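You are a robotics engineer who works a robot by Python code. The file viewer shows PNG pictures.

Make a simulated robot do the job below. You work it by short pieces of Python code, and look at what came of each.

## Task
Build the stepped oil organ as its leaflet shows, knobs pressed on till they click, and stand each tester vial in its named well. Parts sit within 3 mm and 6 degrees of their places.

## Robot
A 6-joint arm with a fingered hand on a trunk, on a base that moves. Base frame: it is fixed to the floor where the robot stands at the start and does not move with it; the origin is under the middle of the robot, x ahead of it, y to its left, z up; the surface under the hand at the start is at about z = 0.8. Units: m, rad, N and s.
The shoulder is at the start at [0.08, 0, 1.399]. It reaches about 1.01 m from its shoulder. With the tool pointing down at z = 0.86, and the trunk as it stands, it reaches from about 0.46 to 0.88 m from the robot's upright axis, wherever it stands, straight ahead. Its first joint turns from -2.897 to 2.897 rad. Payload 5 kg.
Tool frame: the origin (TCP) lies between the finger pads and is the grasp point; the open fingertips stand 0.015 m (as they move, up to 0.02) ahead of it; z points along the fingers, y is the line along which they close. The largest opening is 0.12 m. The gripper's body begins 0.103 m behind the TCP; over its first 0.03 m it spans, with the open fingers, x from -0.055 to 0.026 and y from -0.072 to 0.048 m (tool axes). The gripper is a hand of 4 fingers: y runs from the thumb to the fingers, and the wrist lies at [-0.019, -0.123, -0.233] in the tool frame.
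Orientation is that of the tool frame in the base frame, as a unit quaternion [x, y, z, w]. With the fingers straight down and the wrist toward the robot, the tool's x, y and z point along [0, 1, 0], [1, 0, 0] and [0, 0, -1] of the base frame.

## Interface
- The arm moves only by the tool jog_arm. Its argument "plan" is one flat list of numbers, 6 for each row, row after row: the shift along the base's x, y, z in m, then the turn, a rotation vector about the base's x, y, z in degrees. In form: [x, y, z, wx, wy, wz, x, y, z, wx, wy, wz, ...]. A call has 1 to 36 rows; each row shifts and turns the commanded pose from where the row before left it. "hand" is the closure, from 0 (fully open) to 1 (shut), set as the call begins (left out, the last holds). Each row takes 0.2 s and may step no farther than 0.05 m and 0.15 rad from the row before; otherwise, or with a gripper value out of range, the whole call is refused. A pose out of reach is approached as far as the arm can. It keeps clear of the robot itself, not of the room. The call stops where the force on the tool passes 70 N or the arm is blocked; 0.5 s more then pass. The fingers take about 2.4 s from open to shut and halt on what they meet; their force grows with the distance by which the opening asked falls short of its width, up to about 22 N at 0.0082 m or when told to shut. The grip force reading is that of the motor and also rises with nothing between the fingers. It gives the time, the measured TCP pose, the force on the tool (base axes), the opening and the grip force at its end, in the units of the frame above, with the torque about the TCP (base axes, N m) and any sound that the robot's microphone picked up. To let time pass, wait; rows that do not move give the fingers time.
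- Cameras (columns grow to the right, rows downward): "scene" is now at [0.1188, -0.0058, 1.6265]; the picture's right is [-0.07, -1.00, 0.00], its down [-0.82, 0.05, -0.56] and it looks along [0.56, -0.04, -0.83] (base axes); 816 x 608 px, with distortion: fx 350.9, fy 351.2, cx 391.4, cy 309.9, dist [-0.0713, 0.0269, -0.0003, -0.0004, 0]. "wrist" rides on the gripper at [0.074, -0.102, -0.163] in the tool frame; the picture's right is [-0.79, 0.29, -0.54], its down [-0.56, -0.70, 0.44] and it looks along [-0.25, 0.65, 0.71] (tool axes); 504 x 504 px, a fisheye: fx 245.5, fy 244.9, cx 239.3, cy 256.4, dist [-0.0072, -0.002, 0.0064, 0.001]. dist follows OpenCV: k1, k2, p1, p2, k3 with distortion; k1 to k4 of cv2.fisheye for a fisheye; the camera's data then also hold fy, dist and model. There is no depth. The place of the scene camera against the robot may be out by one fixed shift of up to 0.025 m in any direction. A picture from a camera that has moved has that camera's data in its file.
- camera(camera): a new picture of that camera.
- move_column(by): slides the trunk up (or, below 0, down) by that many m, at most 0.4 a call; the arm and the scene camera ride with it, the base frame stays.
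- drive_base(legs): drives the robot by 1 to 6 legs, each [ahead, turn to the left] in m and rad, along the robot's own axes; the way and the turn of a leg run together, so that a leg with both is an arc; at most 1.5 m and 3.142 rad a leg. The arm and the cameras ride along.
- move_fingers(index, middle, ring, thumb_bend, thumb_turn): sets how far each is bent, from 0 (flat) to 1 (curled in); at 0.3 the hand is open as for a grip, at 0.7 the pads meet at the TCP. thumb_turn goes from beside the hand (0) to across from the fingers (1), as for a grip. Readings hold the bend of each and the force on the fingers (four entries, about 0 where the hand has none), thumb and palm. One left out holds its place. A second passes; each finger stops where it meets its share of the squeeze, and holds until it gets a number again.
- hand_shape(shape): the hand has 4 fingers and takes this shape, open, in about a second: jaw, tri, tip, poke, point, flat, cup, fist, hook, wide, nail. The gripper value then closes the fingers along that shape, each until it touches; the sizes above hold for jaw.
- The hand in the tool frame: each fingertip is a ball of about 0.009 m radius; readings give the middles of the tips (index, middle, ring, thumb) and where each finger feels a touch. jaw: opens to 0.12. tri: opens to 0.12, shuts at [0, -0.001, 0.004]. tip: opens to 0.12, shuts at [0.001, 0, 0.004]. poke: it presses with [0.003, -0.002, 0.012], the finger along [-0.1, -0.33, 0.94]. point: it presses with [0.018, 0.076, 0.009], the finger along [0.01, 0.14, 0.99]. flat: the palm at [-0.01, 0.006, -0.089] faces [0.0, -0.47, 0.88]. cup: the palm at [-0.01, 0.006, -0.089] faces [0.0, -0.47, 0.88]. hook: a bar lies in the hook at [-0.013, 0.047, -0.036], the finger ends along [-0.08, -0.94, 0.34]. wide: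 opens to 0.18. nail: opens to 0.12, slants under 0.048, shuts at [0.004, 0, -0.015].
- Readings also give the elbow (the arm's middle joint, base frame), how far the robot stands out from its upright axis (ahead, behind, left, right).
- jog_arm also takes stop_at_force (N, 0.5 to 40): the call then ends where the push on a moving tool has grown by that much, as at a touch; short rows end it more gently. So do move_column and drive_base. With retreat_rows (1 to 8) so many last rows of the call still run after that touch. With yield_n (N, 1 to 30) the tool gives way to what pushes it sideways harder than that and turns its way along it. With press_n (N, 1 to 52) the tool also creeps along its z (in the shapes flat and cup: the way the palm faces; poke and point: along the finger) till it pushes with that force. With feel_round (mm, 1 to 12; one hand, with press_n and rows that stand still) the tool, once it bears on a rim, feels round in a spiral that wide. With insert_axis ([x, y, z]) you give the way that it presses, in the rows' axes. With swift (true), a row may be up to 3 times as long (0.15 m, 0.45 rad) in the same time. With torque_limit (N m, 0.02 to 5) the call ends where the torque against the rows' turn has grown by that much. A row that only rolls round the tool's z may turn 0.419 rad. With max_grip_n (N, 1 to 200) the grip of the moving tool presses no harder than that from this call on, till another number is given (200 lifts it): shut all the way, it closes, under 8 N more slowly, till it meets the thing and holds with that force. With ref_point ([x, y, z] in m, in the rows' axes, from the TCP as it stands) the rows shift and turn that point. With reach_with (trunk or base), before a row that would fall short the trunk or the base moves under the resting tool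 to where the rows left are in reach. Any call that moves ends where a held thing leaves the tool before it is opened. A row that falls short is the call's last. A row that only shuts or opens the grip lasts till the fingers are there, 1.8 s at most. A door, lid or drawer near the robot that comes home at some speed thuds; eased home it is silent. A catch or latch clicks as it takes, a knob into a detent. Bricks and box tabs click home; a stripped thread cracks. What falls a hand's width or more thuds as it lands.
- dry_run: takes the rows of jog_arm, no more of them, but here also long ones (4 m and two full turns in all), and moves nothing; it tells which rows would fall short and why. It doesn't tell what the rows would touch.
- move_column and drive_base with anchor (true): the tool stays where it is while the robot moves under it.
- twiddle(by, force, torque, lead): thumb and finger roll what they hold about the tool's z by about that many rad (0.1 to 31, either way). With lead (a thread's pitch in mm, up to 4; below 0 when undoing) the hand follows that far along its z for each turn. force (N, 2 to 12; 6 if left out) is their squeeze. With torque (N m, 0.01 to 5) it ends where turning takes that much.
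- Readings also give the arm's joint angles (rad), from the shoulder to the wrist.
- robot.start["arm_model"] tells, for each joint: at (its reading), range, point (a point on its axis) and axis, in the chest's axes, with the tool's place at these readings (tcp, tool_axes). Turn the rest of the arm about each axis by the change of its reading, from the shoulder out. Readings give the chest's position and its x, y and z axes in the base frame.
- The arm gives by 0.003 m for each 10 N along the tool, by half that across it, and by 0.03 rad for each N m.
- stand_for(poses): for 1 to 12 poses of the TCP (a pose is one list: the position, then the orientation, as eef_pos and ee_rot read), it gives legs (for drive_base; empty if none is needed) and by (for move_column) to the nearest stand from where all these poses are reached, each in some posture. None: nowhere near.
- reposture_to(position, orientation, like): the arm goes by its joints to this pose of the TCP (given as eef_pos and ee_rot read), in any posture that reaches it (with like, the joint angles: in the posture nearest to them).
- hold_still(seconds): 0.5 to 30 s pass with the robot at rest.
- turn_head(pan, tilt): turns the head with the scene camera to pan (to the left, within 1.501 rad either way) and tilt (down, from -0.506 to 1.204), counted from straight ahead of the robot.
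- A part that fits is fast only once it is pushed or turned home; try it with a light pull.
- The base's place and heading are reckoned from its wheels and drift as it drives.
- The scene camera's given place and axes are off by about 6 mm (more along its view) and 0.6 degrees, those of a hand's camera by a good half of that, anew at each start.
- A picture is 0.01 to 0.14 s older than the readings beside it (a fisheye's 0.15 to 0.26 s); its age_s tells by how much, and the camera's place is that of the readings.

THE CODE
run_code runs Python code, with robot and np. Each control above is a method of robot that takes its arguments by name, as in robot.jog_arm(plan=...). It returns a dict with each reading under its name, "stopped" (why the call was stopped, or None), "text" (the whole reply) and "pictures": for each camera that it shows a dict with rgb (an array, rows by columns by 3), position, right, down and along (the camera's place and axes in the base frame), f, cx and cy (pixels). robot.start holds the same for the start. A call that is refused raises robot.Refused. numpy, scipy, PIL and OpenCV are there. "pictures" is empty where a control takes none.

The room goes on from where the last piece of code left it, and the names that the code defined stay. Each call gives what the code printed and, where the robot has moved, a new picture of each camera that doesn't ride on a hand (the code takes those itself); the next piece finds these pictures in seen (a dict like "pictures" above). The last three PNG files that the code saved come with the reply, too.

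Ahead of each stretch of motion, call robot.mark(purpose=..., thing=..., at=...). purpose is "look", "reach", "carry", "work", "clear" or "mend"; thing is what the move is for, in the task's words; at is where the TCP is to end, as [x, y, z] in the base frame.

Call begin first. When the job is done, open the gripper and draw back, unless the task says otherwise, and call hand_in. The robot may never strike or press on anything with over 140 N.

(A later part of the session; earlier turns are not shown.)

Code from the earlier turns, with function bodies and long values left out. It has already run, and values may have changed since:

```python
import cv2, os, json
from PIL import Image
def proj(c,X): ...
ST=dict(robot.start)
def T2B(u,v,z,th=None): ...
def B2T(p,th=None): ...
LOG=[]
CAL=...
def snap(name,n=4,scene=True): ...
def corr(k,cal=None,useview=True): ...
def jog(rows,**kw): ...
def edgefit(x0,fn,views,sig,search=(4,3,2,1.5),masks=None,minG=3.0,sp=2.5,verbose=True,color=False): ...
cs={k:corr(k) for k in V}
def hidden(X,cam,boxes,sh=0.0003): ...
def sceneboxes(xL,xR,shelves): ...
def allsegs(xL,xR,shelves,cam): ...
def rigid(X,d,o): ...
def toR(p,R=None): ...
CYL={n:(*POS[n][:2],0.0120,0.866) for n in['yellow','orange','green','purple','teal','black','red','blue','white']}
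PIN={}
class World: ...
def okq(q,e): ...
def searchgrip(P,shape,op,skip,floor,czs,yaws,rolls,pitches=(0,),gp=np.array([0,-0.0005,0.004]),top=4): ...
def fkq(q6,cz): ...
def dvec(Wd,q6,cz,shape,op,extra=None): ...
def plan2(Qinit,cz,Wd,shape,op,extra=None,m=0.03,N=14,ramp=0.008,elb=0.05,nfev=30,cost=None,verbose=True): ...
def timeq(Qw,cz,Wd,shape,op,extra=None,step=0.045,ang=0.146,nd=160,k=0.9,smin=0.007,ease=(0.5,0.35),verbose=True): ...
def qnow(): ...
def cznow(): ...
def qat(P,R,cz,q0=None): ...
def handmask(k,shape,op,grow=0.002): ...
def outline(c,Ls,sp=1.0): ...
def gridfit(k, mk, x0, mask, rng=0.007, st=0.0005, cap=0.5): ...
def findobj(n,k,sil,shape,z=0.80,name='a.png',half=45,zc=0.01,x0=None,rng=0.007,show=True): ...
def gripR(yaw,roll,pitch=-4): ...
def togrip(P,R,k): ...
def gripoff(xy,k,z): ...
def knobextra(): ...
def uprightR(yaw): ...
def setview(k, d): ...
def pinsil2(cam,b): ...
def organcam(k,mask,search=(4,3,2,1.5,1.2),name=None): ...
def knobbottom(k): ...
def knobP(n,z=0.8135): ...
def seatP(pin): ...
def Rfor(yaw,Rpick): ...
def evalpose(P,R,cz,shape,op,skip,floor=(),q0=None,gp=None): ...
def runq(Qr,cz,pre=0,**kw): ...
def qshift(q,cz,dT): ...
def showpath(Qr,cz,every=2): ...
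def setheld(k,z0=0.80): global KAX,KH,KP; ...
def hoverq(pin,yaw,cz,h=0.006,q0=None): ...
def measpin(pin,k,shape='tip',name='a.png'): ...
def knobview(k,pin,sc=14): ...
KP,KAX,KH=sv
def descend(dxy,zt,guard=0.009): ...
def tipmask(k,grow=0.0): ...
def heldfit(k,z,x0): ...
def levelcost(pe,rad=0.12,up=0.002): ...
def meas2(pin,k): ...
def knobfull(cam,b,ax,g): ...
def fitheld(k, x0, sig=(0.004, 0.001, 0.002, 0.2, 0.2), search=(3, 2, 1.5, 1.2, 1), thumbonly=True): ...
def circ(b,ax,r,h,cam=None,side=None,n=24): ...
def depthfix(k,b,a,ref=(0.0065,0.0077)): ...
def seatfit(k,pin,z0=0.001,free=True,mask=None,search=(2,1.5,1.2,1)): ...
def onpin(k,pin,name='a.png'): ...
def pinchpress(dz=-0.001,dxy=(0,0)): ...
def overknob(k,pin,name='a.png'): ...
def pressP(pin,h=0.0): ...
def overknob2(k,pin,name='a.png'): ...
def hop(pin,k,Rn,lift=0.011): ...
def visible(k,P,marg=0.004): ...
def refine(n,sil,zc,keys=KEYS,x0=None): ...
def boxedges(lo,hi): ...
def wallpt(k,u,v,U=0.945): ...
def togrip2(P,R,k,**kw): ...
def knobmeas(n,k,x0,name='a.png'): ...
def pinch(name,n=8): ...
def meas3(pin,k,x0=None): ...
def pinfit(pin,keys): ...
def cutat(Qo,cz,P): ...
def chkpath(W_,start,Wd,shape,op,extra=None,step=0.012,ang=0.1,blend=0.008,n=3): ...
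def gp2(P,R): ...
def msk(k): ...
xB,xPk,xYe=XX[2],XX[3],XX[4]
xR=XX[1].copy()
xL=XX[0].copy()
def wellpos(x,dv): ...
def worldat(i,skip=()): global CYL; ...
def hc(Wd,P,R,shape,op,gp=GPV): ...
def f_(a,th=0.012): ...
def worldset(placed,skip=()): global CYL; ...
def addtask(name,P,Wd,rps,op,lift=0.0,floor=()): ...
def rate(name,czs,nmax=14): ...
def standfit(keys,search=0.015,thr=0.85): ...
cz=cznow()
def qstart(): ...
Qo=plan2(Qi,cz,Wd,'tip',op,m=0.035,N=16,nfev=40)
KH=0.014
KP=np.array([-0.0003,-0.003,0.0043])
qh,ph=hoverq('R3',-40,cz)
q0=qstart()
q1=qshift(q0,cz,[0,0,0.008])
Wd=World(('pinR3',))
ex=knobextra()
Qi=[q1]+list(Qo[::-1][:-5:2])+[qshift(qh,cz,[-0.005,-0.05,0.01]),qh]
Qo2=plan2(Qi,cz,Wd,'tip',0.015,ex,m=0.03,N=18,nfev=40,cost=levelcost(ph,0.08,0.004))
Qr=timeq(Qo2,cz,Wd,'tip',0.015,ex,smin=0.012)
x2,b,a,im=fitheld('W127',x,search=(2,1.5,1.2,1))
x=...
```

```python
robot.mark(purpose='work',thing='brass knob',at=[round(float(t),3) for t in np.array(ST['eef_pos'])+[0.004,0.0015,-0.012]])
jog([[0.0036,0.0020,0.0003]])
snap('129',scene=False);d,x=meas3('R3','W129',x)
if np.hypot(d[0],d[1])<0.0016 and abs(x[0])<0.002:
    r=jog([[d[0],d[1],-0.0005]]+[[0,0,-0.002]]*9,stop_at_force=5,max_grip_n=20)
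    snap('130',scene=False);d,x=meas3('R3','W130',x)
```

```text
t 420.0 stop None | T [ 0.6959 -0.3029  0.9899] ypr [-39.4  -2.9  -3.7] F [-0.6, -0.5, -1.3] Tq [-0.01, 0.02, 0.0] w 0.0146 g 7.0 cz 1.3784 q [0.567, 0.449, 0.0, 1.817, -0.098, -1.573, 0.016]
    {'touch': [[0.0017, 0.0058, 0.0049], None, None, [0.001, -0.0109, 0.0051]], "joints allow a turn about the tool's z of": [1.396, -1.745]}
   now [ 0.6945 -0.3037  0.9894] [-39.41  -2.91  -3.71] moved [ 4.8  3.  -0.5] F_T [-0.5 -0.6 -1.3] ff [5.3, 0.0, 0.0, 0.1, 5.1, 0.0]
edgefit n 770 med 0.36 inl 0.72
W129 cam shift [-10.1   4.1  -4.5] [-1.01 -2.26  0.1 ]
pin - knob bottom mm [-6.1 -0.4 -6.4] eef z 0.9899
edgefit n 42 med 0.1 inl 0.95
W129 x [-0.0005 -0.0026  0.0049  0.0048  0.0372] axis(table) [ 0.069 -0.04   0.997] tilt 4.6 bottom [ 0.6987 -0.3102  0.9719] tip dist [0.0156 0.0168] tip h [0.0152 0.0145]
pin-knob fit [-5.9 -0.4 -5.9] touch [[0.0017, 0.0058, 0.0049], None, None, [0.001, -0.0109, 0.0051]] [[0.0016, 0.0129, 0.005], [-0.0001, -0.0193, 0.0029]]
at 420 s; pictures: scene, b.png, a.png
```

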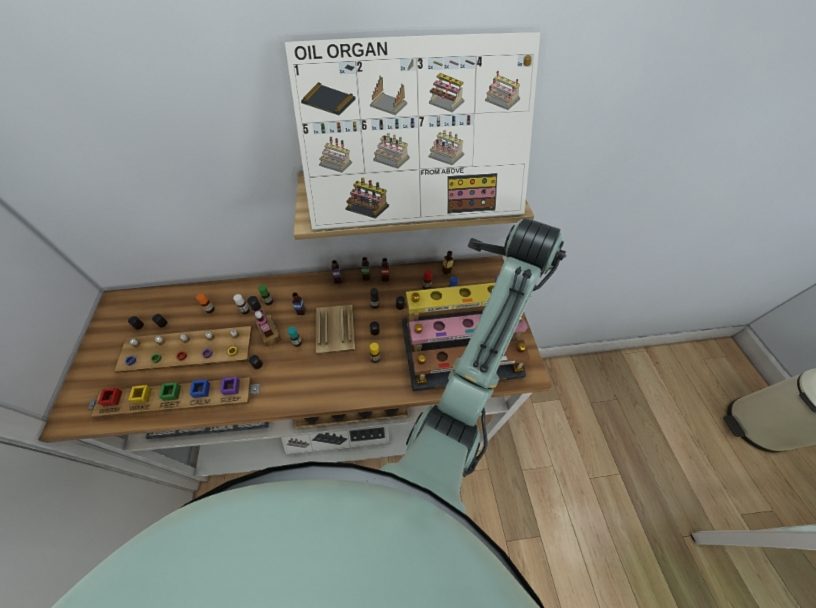

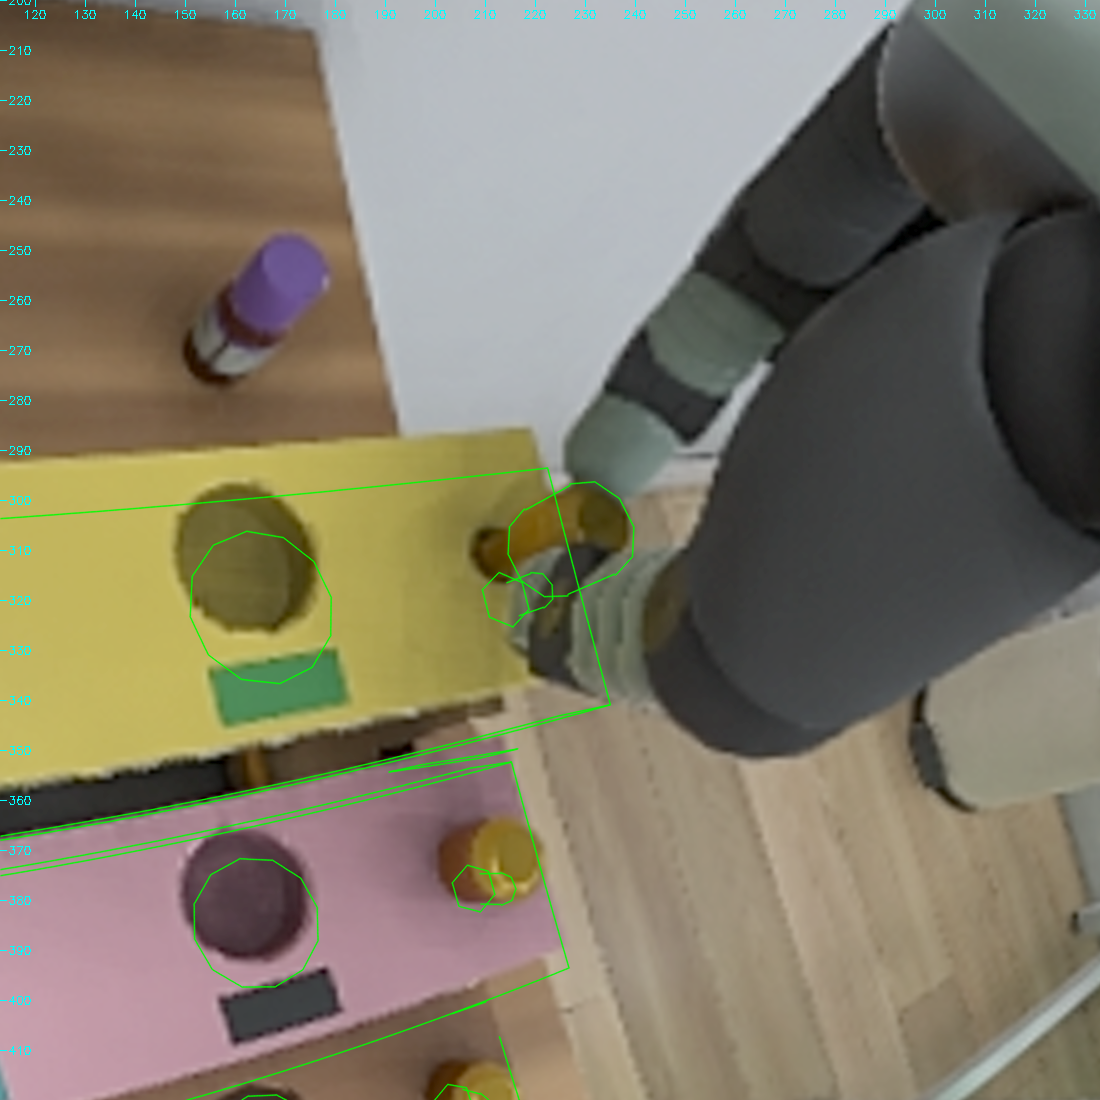

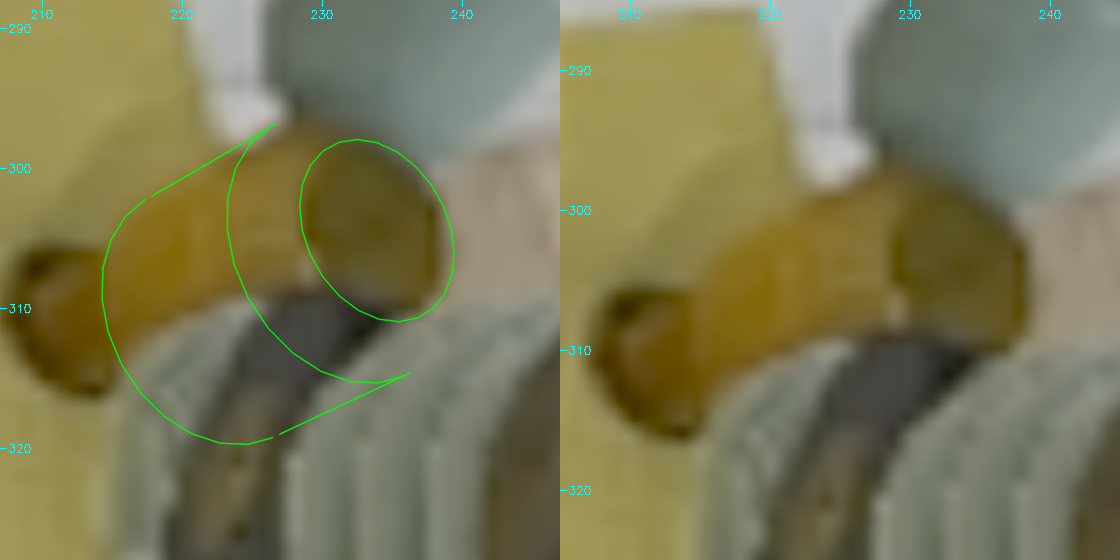

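```python
def organcam(k,mask,search=(4,3,2,1.5,1.2),name=None):
    # try a few starts and keep the best
    sh=[xB,xPk,xYe];B=sceneboxes(xL,xR,sh);CAL['view'].pop(k,None);c=cs[k]=corr(k)
    A=allsegs(xL,xR,sh,c['position']);A=A[~(hidden(A[:,0],c['position'],B)|hidden(A[:,1],c['position'],B))]
    mid=A.mean(1);tg=A[:,1]-A[:,0];L=np.linalg.norm(tg,axis=1);pts=[];dirs=[]
    for a,b,l in zip(A[:,0],A[:,1],L):
        n=max(1,int(l/0.006));pts+=[a+(b-a)*(i+.5)/n for i in range(n)];dirs+=[(b-a)/l]*n
    pts=np.array(pts);dirs=np.array(dirs);u=proj(c,pts);ok=(u>8).all(1)&(u<496).all(1)&(np.hypot(u[:,0]-252,u[:,1]-252)<270);pts,dirs,u=pts[ok],dirs[ok],u[ok]
    ok=~mask[u[:,1].astype(int),u[:,0].astype(int)];pts,dirs,u=pts[ok],dirs[ok],u[ok]
    t=proj(c,pts+dirs*1e-4)-u;t/=np.linalg.norm(t,axis=1)[:,None];nn=np.c_[-t[:,1],t[:,0]]
    J=np.stack([(proj(c,pts+e*1e-3)-u)/1e-3 for e in np.eye(3)],1);g=np.arange(-0.007,0.0071,0.001);D=np.array([(a,b,z) for a in g for b in g for z in g])
    G=u[None]+np.einsum('di,nij->dnj',D,J);img=cv2.GaussianBlur(np.log(c['rgb'].astype(np.float32)+12),(0,0),0.6)
    P1=(G+1.1*nn).astype(np.float32);P2=(G-1.1*nn).astype(np.float32)
    df=np.linalg.norm(cv2.remap(img,P1[...,0],P1[...,1],cv2.INTER_LINEAR)-cv2.remap(img,P2[...,0],P2[...,1],cv2.INTER_LINEAR),axis=2)
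    d0=np.r_[D[np.minimum(df,0.35).mean(1).argmax()],0,0,0]
    d=edgefit(d0,lambda x,kk:rigid(A,x,c['position']),{k:c},[0.003]*3+[0.005]*3,search=(2,1.5,1.2),masks={k:mask},sp=2.0)
    setview(k,d);print(k,'cam shift',(B2T(d[:3])*1000).round(1),np.degrees(d[3:]).round(2));return A
d,x=meas3('R3','W129',x)
snap('129b',scene=False);d,x=meas3('R3','W129b',x)
```

```text
edgefit n 1034 med 0.28 inl 0.84
W129 cam shift [5.7 4.3 2. ] [ 0.05 -0.11  0.14]
pin - knob bottom mm [ 2.7  1.7 -3.2] eef z 0.9899
edgefit n 42 med 0.09 inl 0.95
W129 x [-0.0005 -0.0025  0.0051  0.0056  0.0385] axis(table) [ 0.029 -0.03   0.999] tilt 2.4 bottom [ 0.69   -0.3125  0.9685] tip dist [0.0155 0.017 ] tip h [0.0154 0.0146]
pin-knob fit [ 2.9  1.9 -2.5] touch [[0.0017, 0.0058, 0.0049], None, None, [0.001, -0.0109, 0.0051]] [[0.0016, 0.0129, 0.005], [-0.0001, -0.0193, 0.0029]]
edgefit n 1033 med 0.28 inl 0.84
W129b cam shift [5.7 4.3 2. ] [ 0.05 -0.11  0.14]
pin - knob bottom mm [ 2.8  1.7 -3.2] eef z 0.9899
edgefit n 42 med 0.1 inl 0.98
W129b x [-0.0006 -0.0023  0.0053  0.0085  0.0437] axis(table) [ 0.031 -0.035  0.999] tilt 2.7 bottom [ 0.69   -0.3126  0.9682] tip dist [0.0153 0.0171] tip h [0.0156 0.0147]
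pin-knob fit [ 2.9  2.  -2.2] touch [[0.0017, 0.0058, 0.0049], None, None, [0.001, -0.0109, 0.0051]] [[0.0016, 0.0129, 0.005], [-0.0001, -0.0193, 0.0029]]
at 420 s; pictures: b.png, a.png
```

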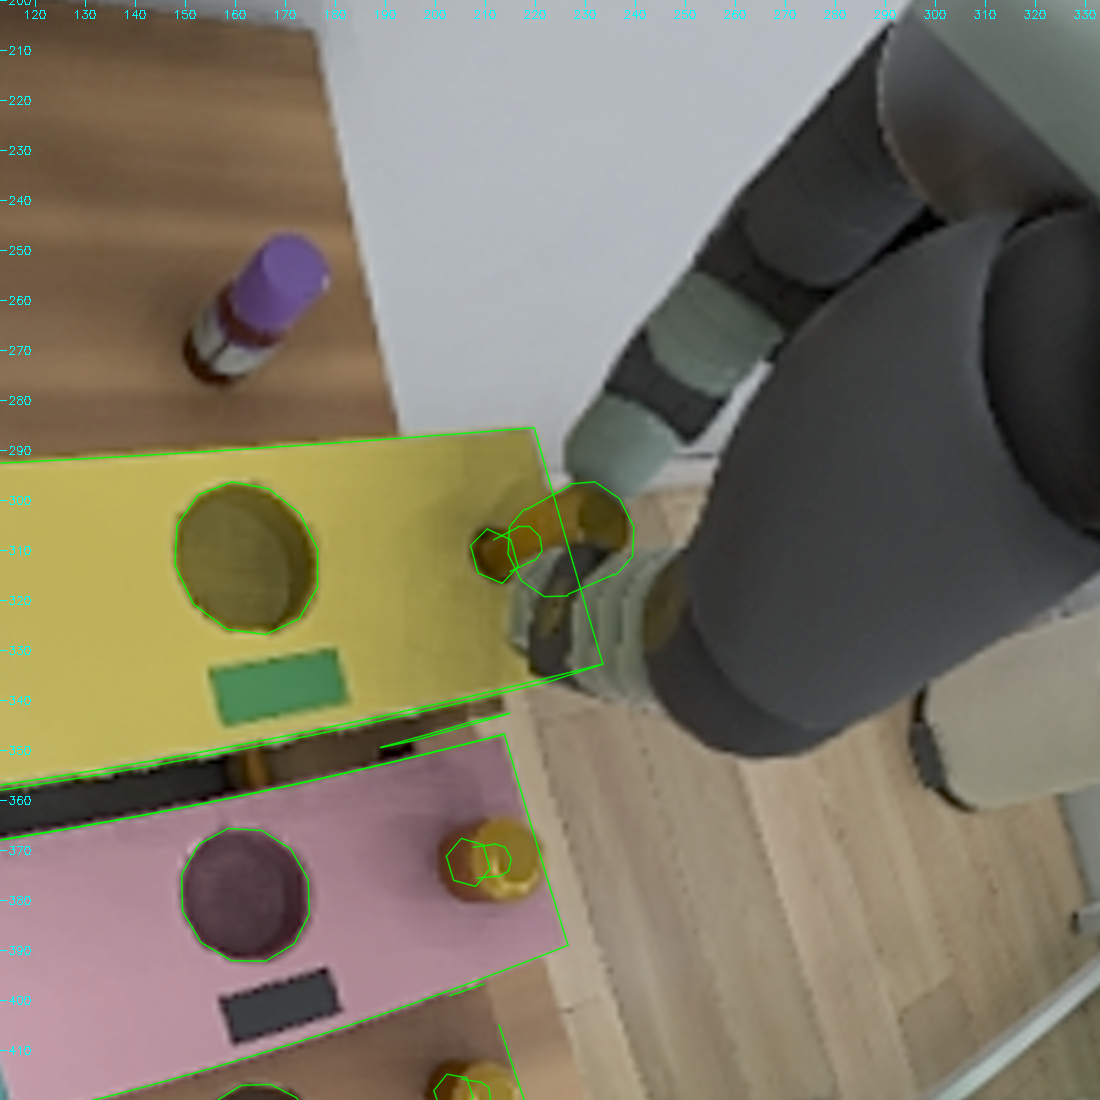

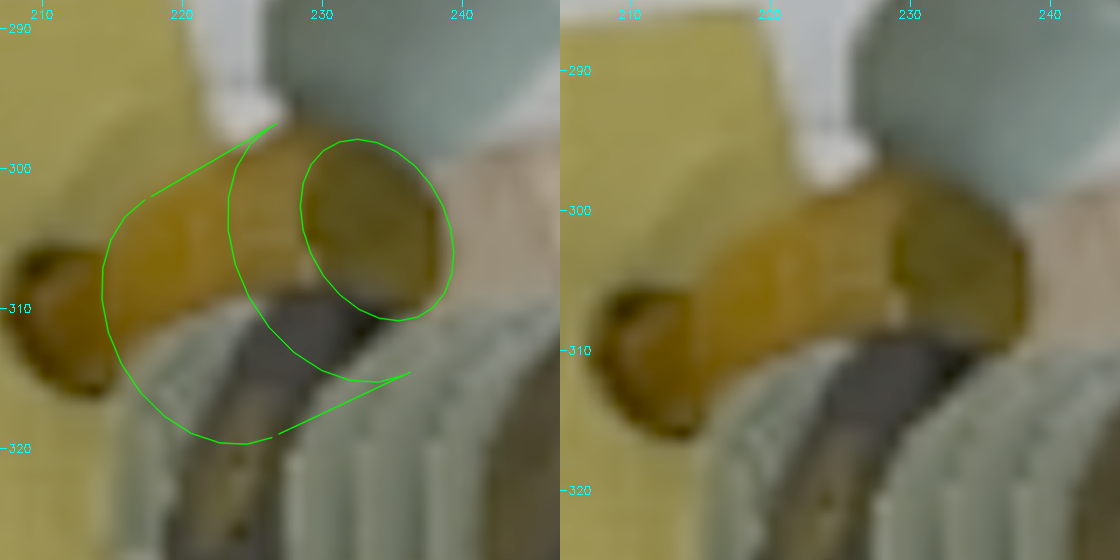

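```python
import inspect
jog([[0,0,-0.0007],[0,0,0],[0,0,0]])
snap('130',scene=False);k='W130'
d,x=meas3('R3',k,x)
```

```text
t 420.7 stop None | T [ 0.6954 -0.3043  0.9875] ypr [-39.4  -2.9  -3.7] F [0.3, -0.5, 0.1] Tq [0.01, 0.01, 0.0] w 0.0146 g 6.6 cz 1.3784 q [0.567, 0.447, 0.0, 1.815, -0.096, -1.569, 0.017]
    {'mean force': [-0.02, 0.13, -0.41], 'touch': [[0.0015, 0.0064, 0.0051], None, None, [0.0008, -0.0107, 0.0054]], "joints allow a turn about the tool's z of": [1.396, -1.745]}
   now [ 0.6945 -0.3046  0.9891] [-39.53  -2.9   -3.81] moved [-0.  -0.9 -0.4] F_T [-0.   0.1 -0.4] ff [5.4, 0.1, 0.0, 0.1, 5.2, 0.0]
edgefit n 1035 med 0.21 inl 0.89
W130 cam shift [3.1 1.5 2.1] [0.09 0.13 0.02]
pin - knob bottom mm [-0.8 -0.3 -2.8] eef z 0.9875
edgefit n 40 med 0.11 inl 0.92
W130 x [-0.0009 -0.0021  0.0057  0.0009  0.0256] axis(table) [ 0.019 -0.017  1.   ] tilt 1.4 bottom [ 0.6937 -0.3112  0.9674] tip dist [0.0151 0.0174] tip h [0.0157 0.0154]
pin-knob fit [-0.8  0.6 -1.4] touch [[0.0015, 0.0064, 0.0051], None, None, [0.0008, -0.0107, 0.0054]] [[0.0016, 0.0129, 0.005], [-0.0001, -0.0193, 0.0029]]
at 421 s; pictures: scene, b.png, a.png
```

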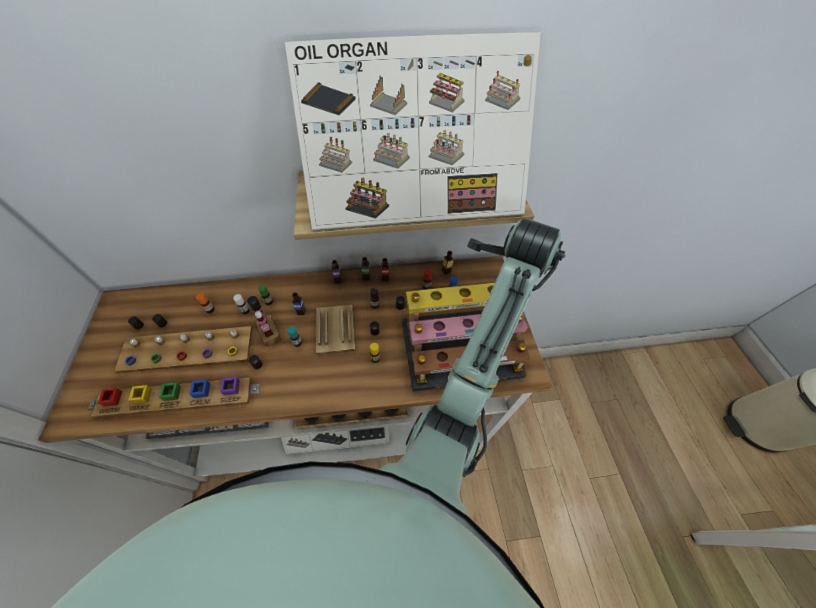

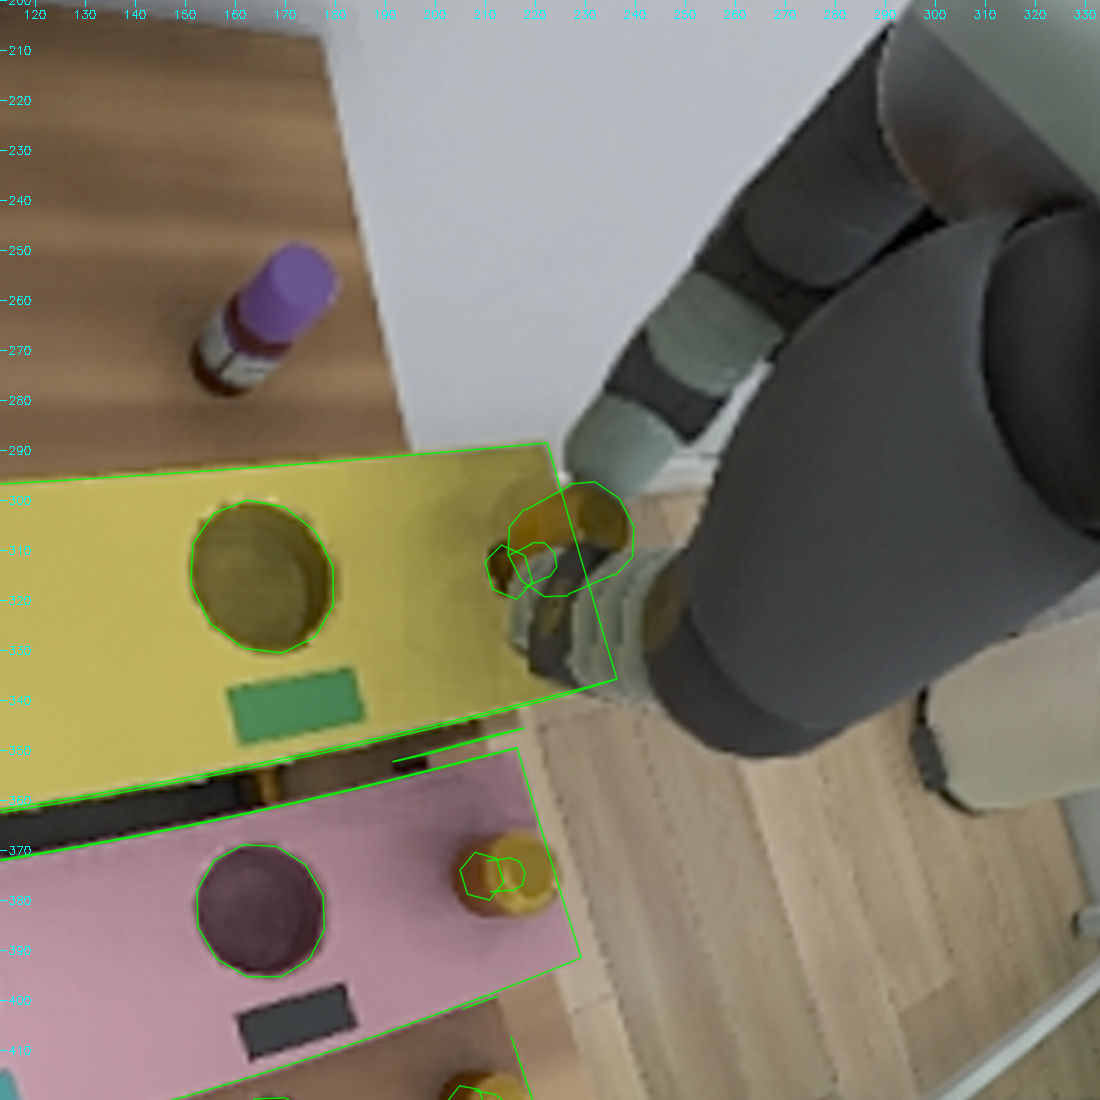

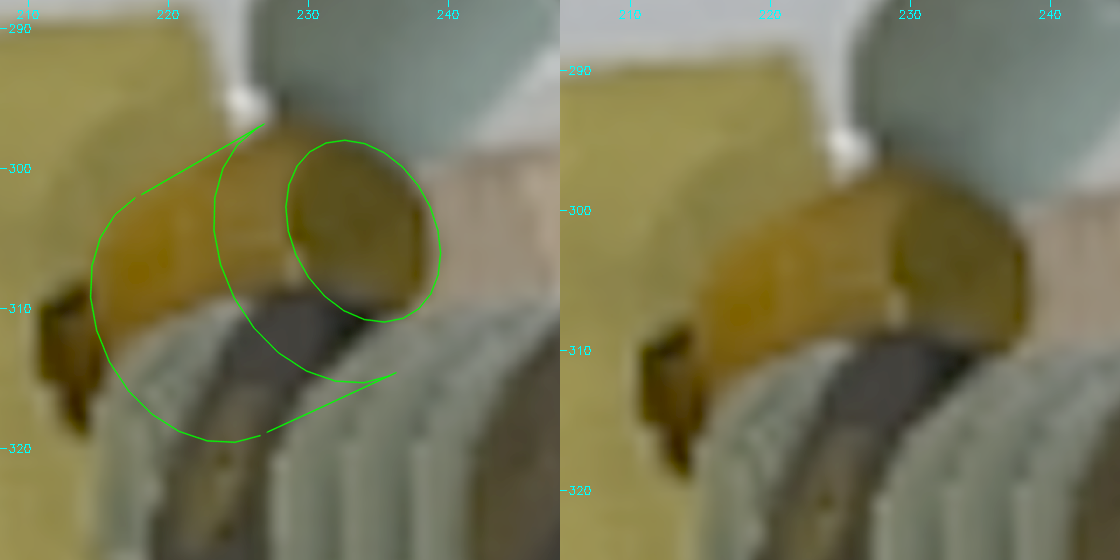

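```python
r=jog([[-0.0008,0.0002,-0.0005]]+[[0,0,-0.002]]*9,stop_at_force=5,max_grip_n=20)
print(r.get('heard'))
```

```text
t 422.3 stop stopped in row 5: the force on the tool changed by as much as was asked; the commanded pose now lies on the row's line, as far along as the tool got | T [ 0.6944 -0.3042  0.9893] ypr [-39.4  -2.9  -3.6] F [-0.4, 0.4, 3.4] Tq [-0.01, 0.02, 0.01] w 0.0112 g 19.9 cz 1.3781 q [0.569, 0.445, 0.0, 1.813, -0.096, -1.566, 0.016]
    {'touch': [[0.002, 0.006, 0.0051], None, None, [0.0013, -0.0112, 0.0059]], "joints allow a turn about the tool's z of": [1.396, -1.745], 'stopped in row 5': "the force on the tool changed by as much as was asked; the commanded pose now lies on the row's line, as far along as the tool got"}
   now [ 0.6944 -0.305   0.9887] [-39.33  -2.94  -3.7 ] moved [-0.  -0.4 -0.4] F_T [-0.5  0.3  3.4] ff [18.3, 0.0, 0.0, 0.1, 17.0, 0.0]
None
at 422 s; pictures: scene
```

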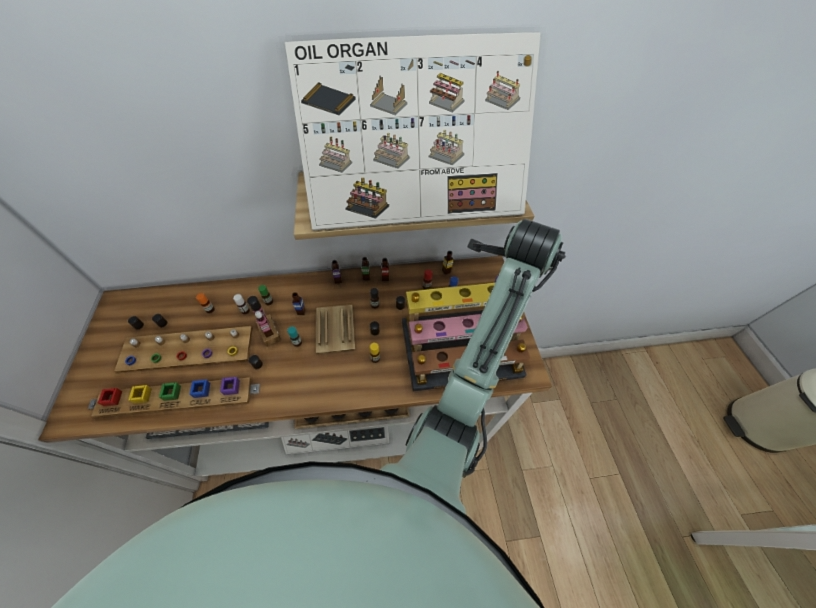

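```python
snap('131',scene=False);k='W131'
d,x=meas3('R3',k,x)
for i,l in enumerate(LOG):
    if l.get('heard') and i>len(LOG)-80:
        for j in range(i-2,i+2):
            m=LOG[j];print(j,m['time_s'],B2T(m['eef_pos']).round(4),m['ft_force'],m['gripper_width'],m['gripper_force'],m.get('heard'),str(m['stopped'])[:20],m.get('touch'))
        print()
```

```text
edgefit n 1042 med 0.21 inl 0.87
W131 cam shift [2.5 0.6 3.4] [ 0.18 -0.04  0.21]
pin - knob bottom mm [-0.5 -0.3 -1.3] eef z 0.9893
edgefit n 39 med 0.11 inl 0.97
W131 x [ 0.     -0.0012  0.0054  0.0017  0.0353] axis(table) [ 0.027 -0.023  0.999] tilt 2.0 bottom [ 0.6945 -0.311   0.9663] tip dist [0.0135 0.0163] tip h [0.0156 0.0158]
pin-knob fit [-1.7  0.4 -0.3] touch [[0.002, 0.006, 0.0051], None, None, [0.0013, -0.0112, 0.0059]] [[0.002, 0.0122, 0.0049], [0.0014, -0.0172, 0.0021]]
90 239.0 [ 0.5537 -0.07    0.9106] [0.2, 0.9, 0.1] 0.0145 12.0 None None [[0.0003, 0.0091, 0.0033], None, None, [0.0021, -0.0084, 0.0035]]
91 240.3 [ 0.5738 -0.0687  0.9056] [0.5, -0.3, 1.2] 0.0145 12.4 None None [[0.0022, 0.0094, 0.0043], None, None, [0.0011, -0.0084, 0.0035]]
92 242.3 [ 0.5736 -0.0674  0.8953] [0.9, 1.2, 0.0] 0.0145 20.2 snap stopped in row 7: th [[0.0015, 0.0086, 0.0044], None, None, [0.0022, -0.0077, 0.0036]]
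93 243.3 [ 0.5701 -0.0699  0.8946] [-0.8, 1.6, 4.1] 0.0148 20.0 None None [[0.002, 0.0092, 0.0043], None, None, [0.0025, -0.0084, 0.0036]]

103 264.4 [ 0.6345 -0.0684  0.9455] [0.3, 0.4, 2.2] 0.01 20.0 None stopped in row 5: th [[0.0021, 0.0089, 0.0047], None, None, [-0.001, -0.0081, 0.0034]]
104 265.1 [ 0.6326 -0.0678  0.9456] [0.8, 0.4, 0.1] 0.0101 19.9 None None [[0.002, 0.009, 0.0048], None, None, [0.0021, -0.0079, 0.0033]]
105 267.2 [ 0.6307 -0.0667  0.9358] [0.2, -0.6, 0.8] 0.01 19.8 snap stopped in row 8: th [[0.0017, 0.0089, 0.0056], None, None, [0.0009, -0.0078, 0.0029]]
106 268.4 [ 0.6312 -0.0665  0.936 ] [-0.1, -1.4, -0.6] 0.0099 20.2 None stopped in row 3: th [[0.0025, 0.009, 0.005], None, None, [0.0026, -0.0075, 0.0044]]

116 289.8 [ 0.6952 -0.0745  0.9879] [0.2, 0.3, 0.2] 0.0127 2.6 None None [[0.0035, 0.0069, 0.0046], None, None, [0.003, -0.0091, 0.004]]
117 291.7 [ 0.6935 -0.0722  0.9782] [-0.6, 0.4, 0.1] 0.013 3.0 None None [[0.0042, 0.0071, 0.004], None, None, [0.0034, -0.0089, 0.0035]]
118 293.7 [ 0.6957 -0.0748  0.9742] [3.6, -4.5, 1.3] 0.011 18.9 pop, pop stopped in row 7: th None
119 295.0 [ 0.6953 -0.0729  0.9782] [-0.1, 0.0, -0.2] 0.032 0.0 None None None

131 312.9 [ 0.6927 -0.0674  0.9909] [-0.1, 0.0, 0.4] 0.028 0.1 None None None
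132 314.2 [ 0.6937 -0.0684  0.9919] [0.3, -0.5, -1.0] 0.0015 0.0 None None None
133 316.3 [ 0.6874 -0.0701  0.99  ] [-0.5, 0.0, 0.0] 0.0 5.0 snap stopped in row 8: th None
134 318.2 [ 0.6305 -0.0689  0.9557] [-0.2, 1.1, 0.3] 0.0 10.5 None None None

133 316.3 [ 0.6874 -0.0701  0.99  ] [-0.5, 0.0, 0.0] 0.0 5.0 snap stopped in row 8: th None
134 318.2 [ 0.6305 -0.0689  0.9557] [-0.2, 1.1, 0.3] 0.0 10.5 None None None
135 324.1 [ 0.6323 -0.0705  0.9486] [2.0, 0.6, 3.2] 0.0 4.8 snap stopped in row 9: th None
136 325.9 [ 0.5716 -0.0709  0.9168] [0.2, -0.4, 0.0] 0.0 10.3 None None None

135 324.1 [ 0.6323 -0.0705  0.9486] [2.0, 0.6, 3.2] 0.0 4.8 snap stopped in row 9: th None
136 325.9 [ 0.5716 -0.0709  0.9168] [0.2, -0.4, 0.0] 0.0 10.3 None None None
137 331.9 [ 0.5755 -0.0709  0.9085] [0.1, 0.6, 2.3] 0.0 4.6 snap stopped in row 9: th None
138 333.6 [ 0.5616 -0.03    0.936 ] [1.0, -1.1, 1.0] 0.0 10.3 None None None

144 348.6 [ 0.5786 -0.3051  0.9101] [0.0, -0.1, -0.7] 0.0118 7.4 None None [[0.0018, 0.0095, 0.0049], None, None, [-0.0003, -0.0077, 0.0045]]
145 349.2 [ 0.5788 -0.304   0.9058] [1.3, -0.1, -0.1] 0.0118 7.0 None None [[0.0015, 0.0096, 0.005], None, None, [0.0005, -0.0086, 0.0039]]
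146 351.4 [ 0.5767 -0.304   0.8959] [0.3, -0.2, 1.8] 0.0103 19.9 snap stopped in row 9: th [[0.0015, 0.0102, 0.005], None, None, [0.0002, -0.0074, 0.0043]]
147 352.9 [ 0.5783 -0.3047  0.8992] [0.0, -0.6, -4.0] 0.0102 20.0 None None [[0.0028, 0.0103, 0.0049], None, None, [0.0006, -0.0081, 0.005]]

154 370.4 [ 0.6357 -0.3073  0.9508] [-0.3, 0.3, -0.9] 0.0136 7.6 None None [[0.0003, 0.0077, 0.0058], None, None, [-0.0008, -0.0102, 0.005]]
155 371.1 [ 0.6354 -0.3047  0.9491] [0.7, 0.0, -1.0] 0.0136 7.0 None None [[0.0018, 0.0073, 0.0066], None, None, [0.0002, -0.0096, 0.0051]]
156 373.8 [ 0.6351 -0.3043  0.9361] [-0.9, 0.6, 1.1] 0.0126 20.0 snap stopped in row 10: t [[0.0009, 0.0078, 0.0047], None, None, [-0.0007, -0.0095, 0.0051]]
157 375.2 [ 0.6356 -0.3045  0.9364] [-0.2, 1.1, -0.8] 0.0125 19.6 None stopped in row 4: th [[0.0023, 0.0081, 0.0045], None, None, [0.0002, -0.009, 0.0052]]
at 422 s; pictures: b.png, a.png
```

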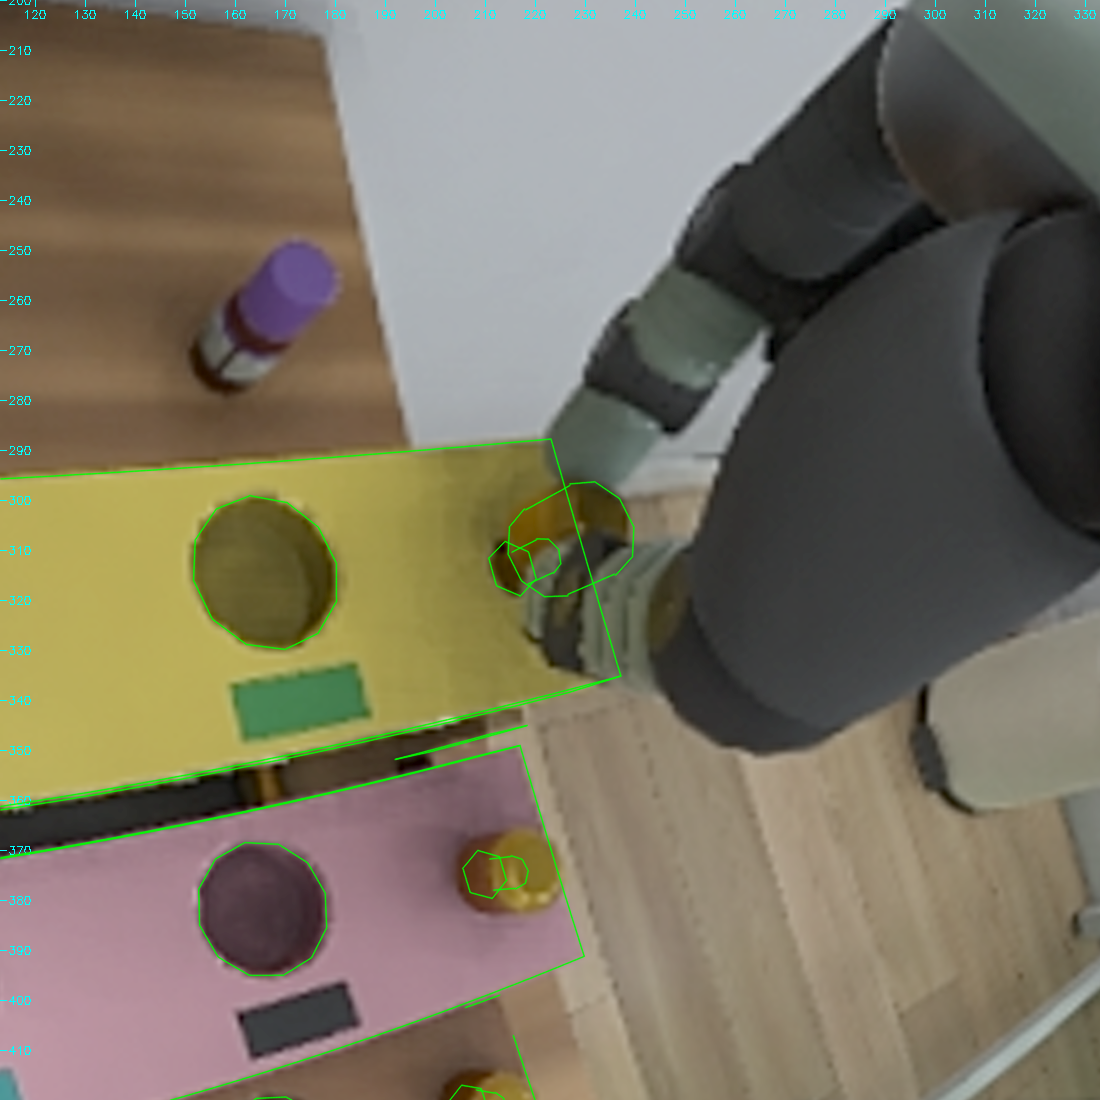

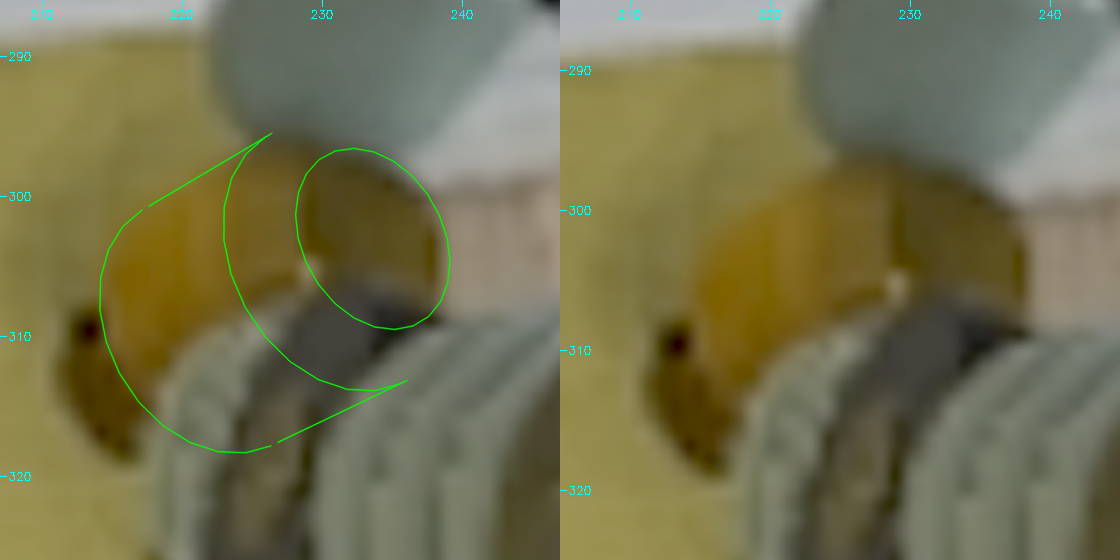

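```python
jog([[-0.0008,0.0002,0.0006],[-0.0008,0.0001,0],[0,0,0],[0,0,0]])
snap('132',scene=False);k='W132'
d,x=meas3('R3',k,x)
```

```text
t 423.2 stop None | T [ 0.6937 -0.3039  0.9898] ypr [-39.4  -3.1  -3.6] F [0.8, 1.0, 7.4] Tq [0.06, 0.01, 0.0] w 0.0097 g 19.4 cz 1.3782 q [0.569, 0.443, 0.0, 1.822, -0.094, -1.571, 0.014]
    {'mean force': [-0.37, 0.56, 7.31], 'touch': [[0.0034, 0.0048, 0.0062], None, None, [0.0027, -0.0098, 0.0057]], "joints allow a turn about the tool's z of": [1.396, -1.745]}
   now [ 0.6927 -0.3028  0.991 ] [-39.45  -3.05  -3.68] moved [-1.7  2.1  2.3] F_T [-0.5  0.5  7.3] ff [17.1, 0.1, 0.0, 0.0, 17.3, 0.0]
edgefit n 1063 med 0.24 inl 0.82
W132 cam shift [2.9 2.6 3. ] [ 0.1  -0.12  0.09]
pin - knob bottom mm [ 1.5 -0.6 -3.8] eef z 0.9898
edgefit n 30 med 0.15 inl 0.87
W132 x [-0.0006 -0.0015  0.0107 -0.0572 -0.2049] axis(table) [-0.118  0.173  0.978] tilt 12.1 bottom [ 0.6939 -0.3141  0.9639] tip dist [0.0129 0.0129] tip h [0.0177 0.0232]
pin-knob fit [-1.1  3.5  2.1] touch [[0.0034, 0.0048, 0.0062], None, None, [0.0027, -0.0098, 0.0057]] [[0.002, 0.0104, 0.0051], [0.0027, -0.0152, 0.0034]]
at 423 s; pictures: scene, b.png, a.png
```

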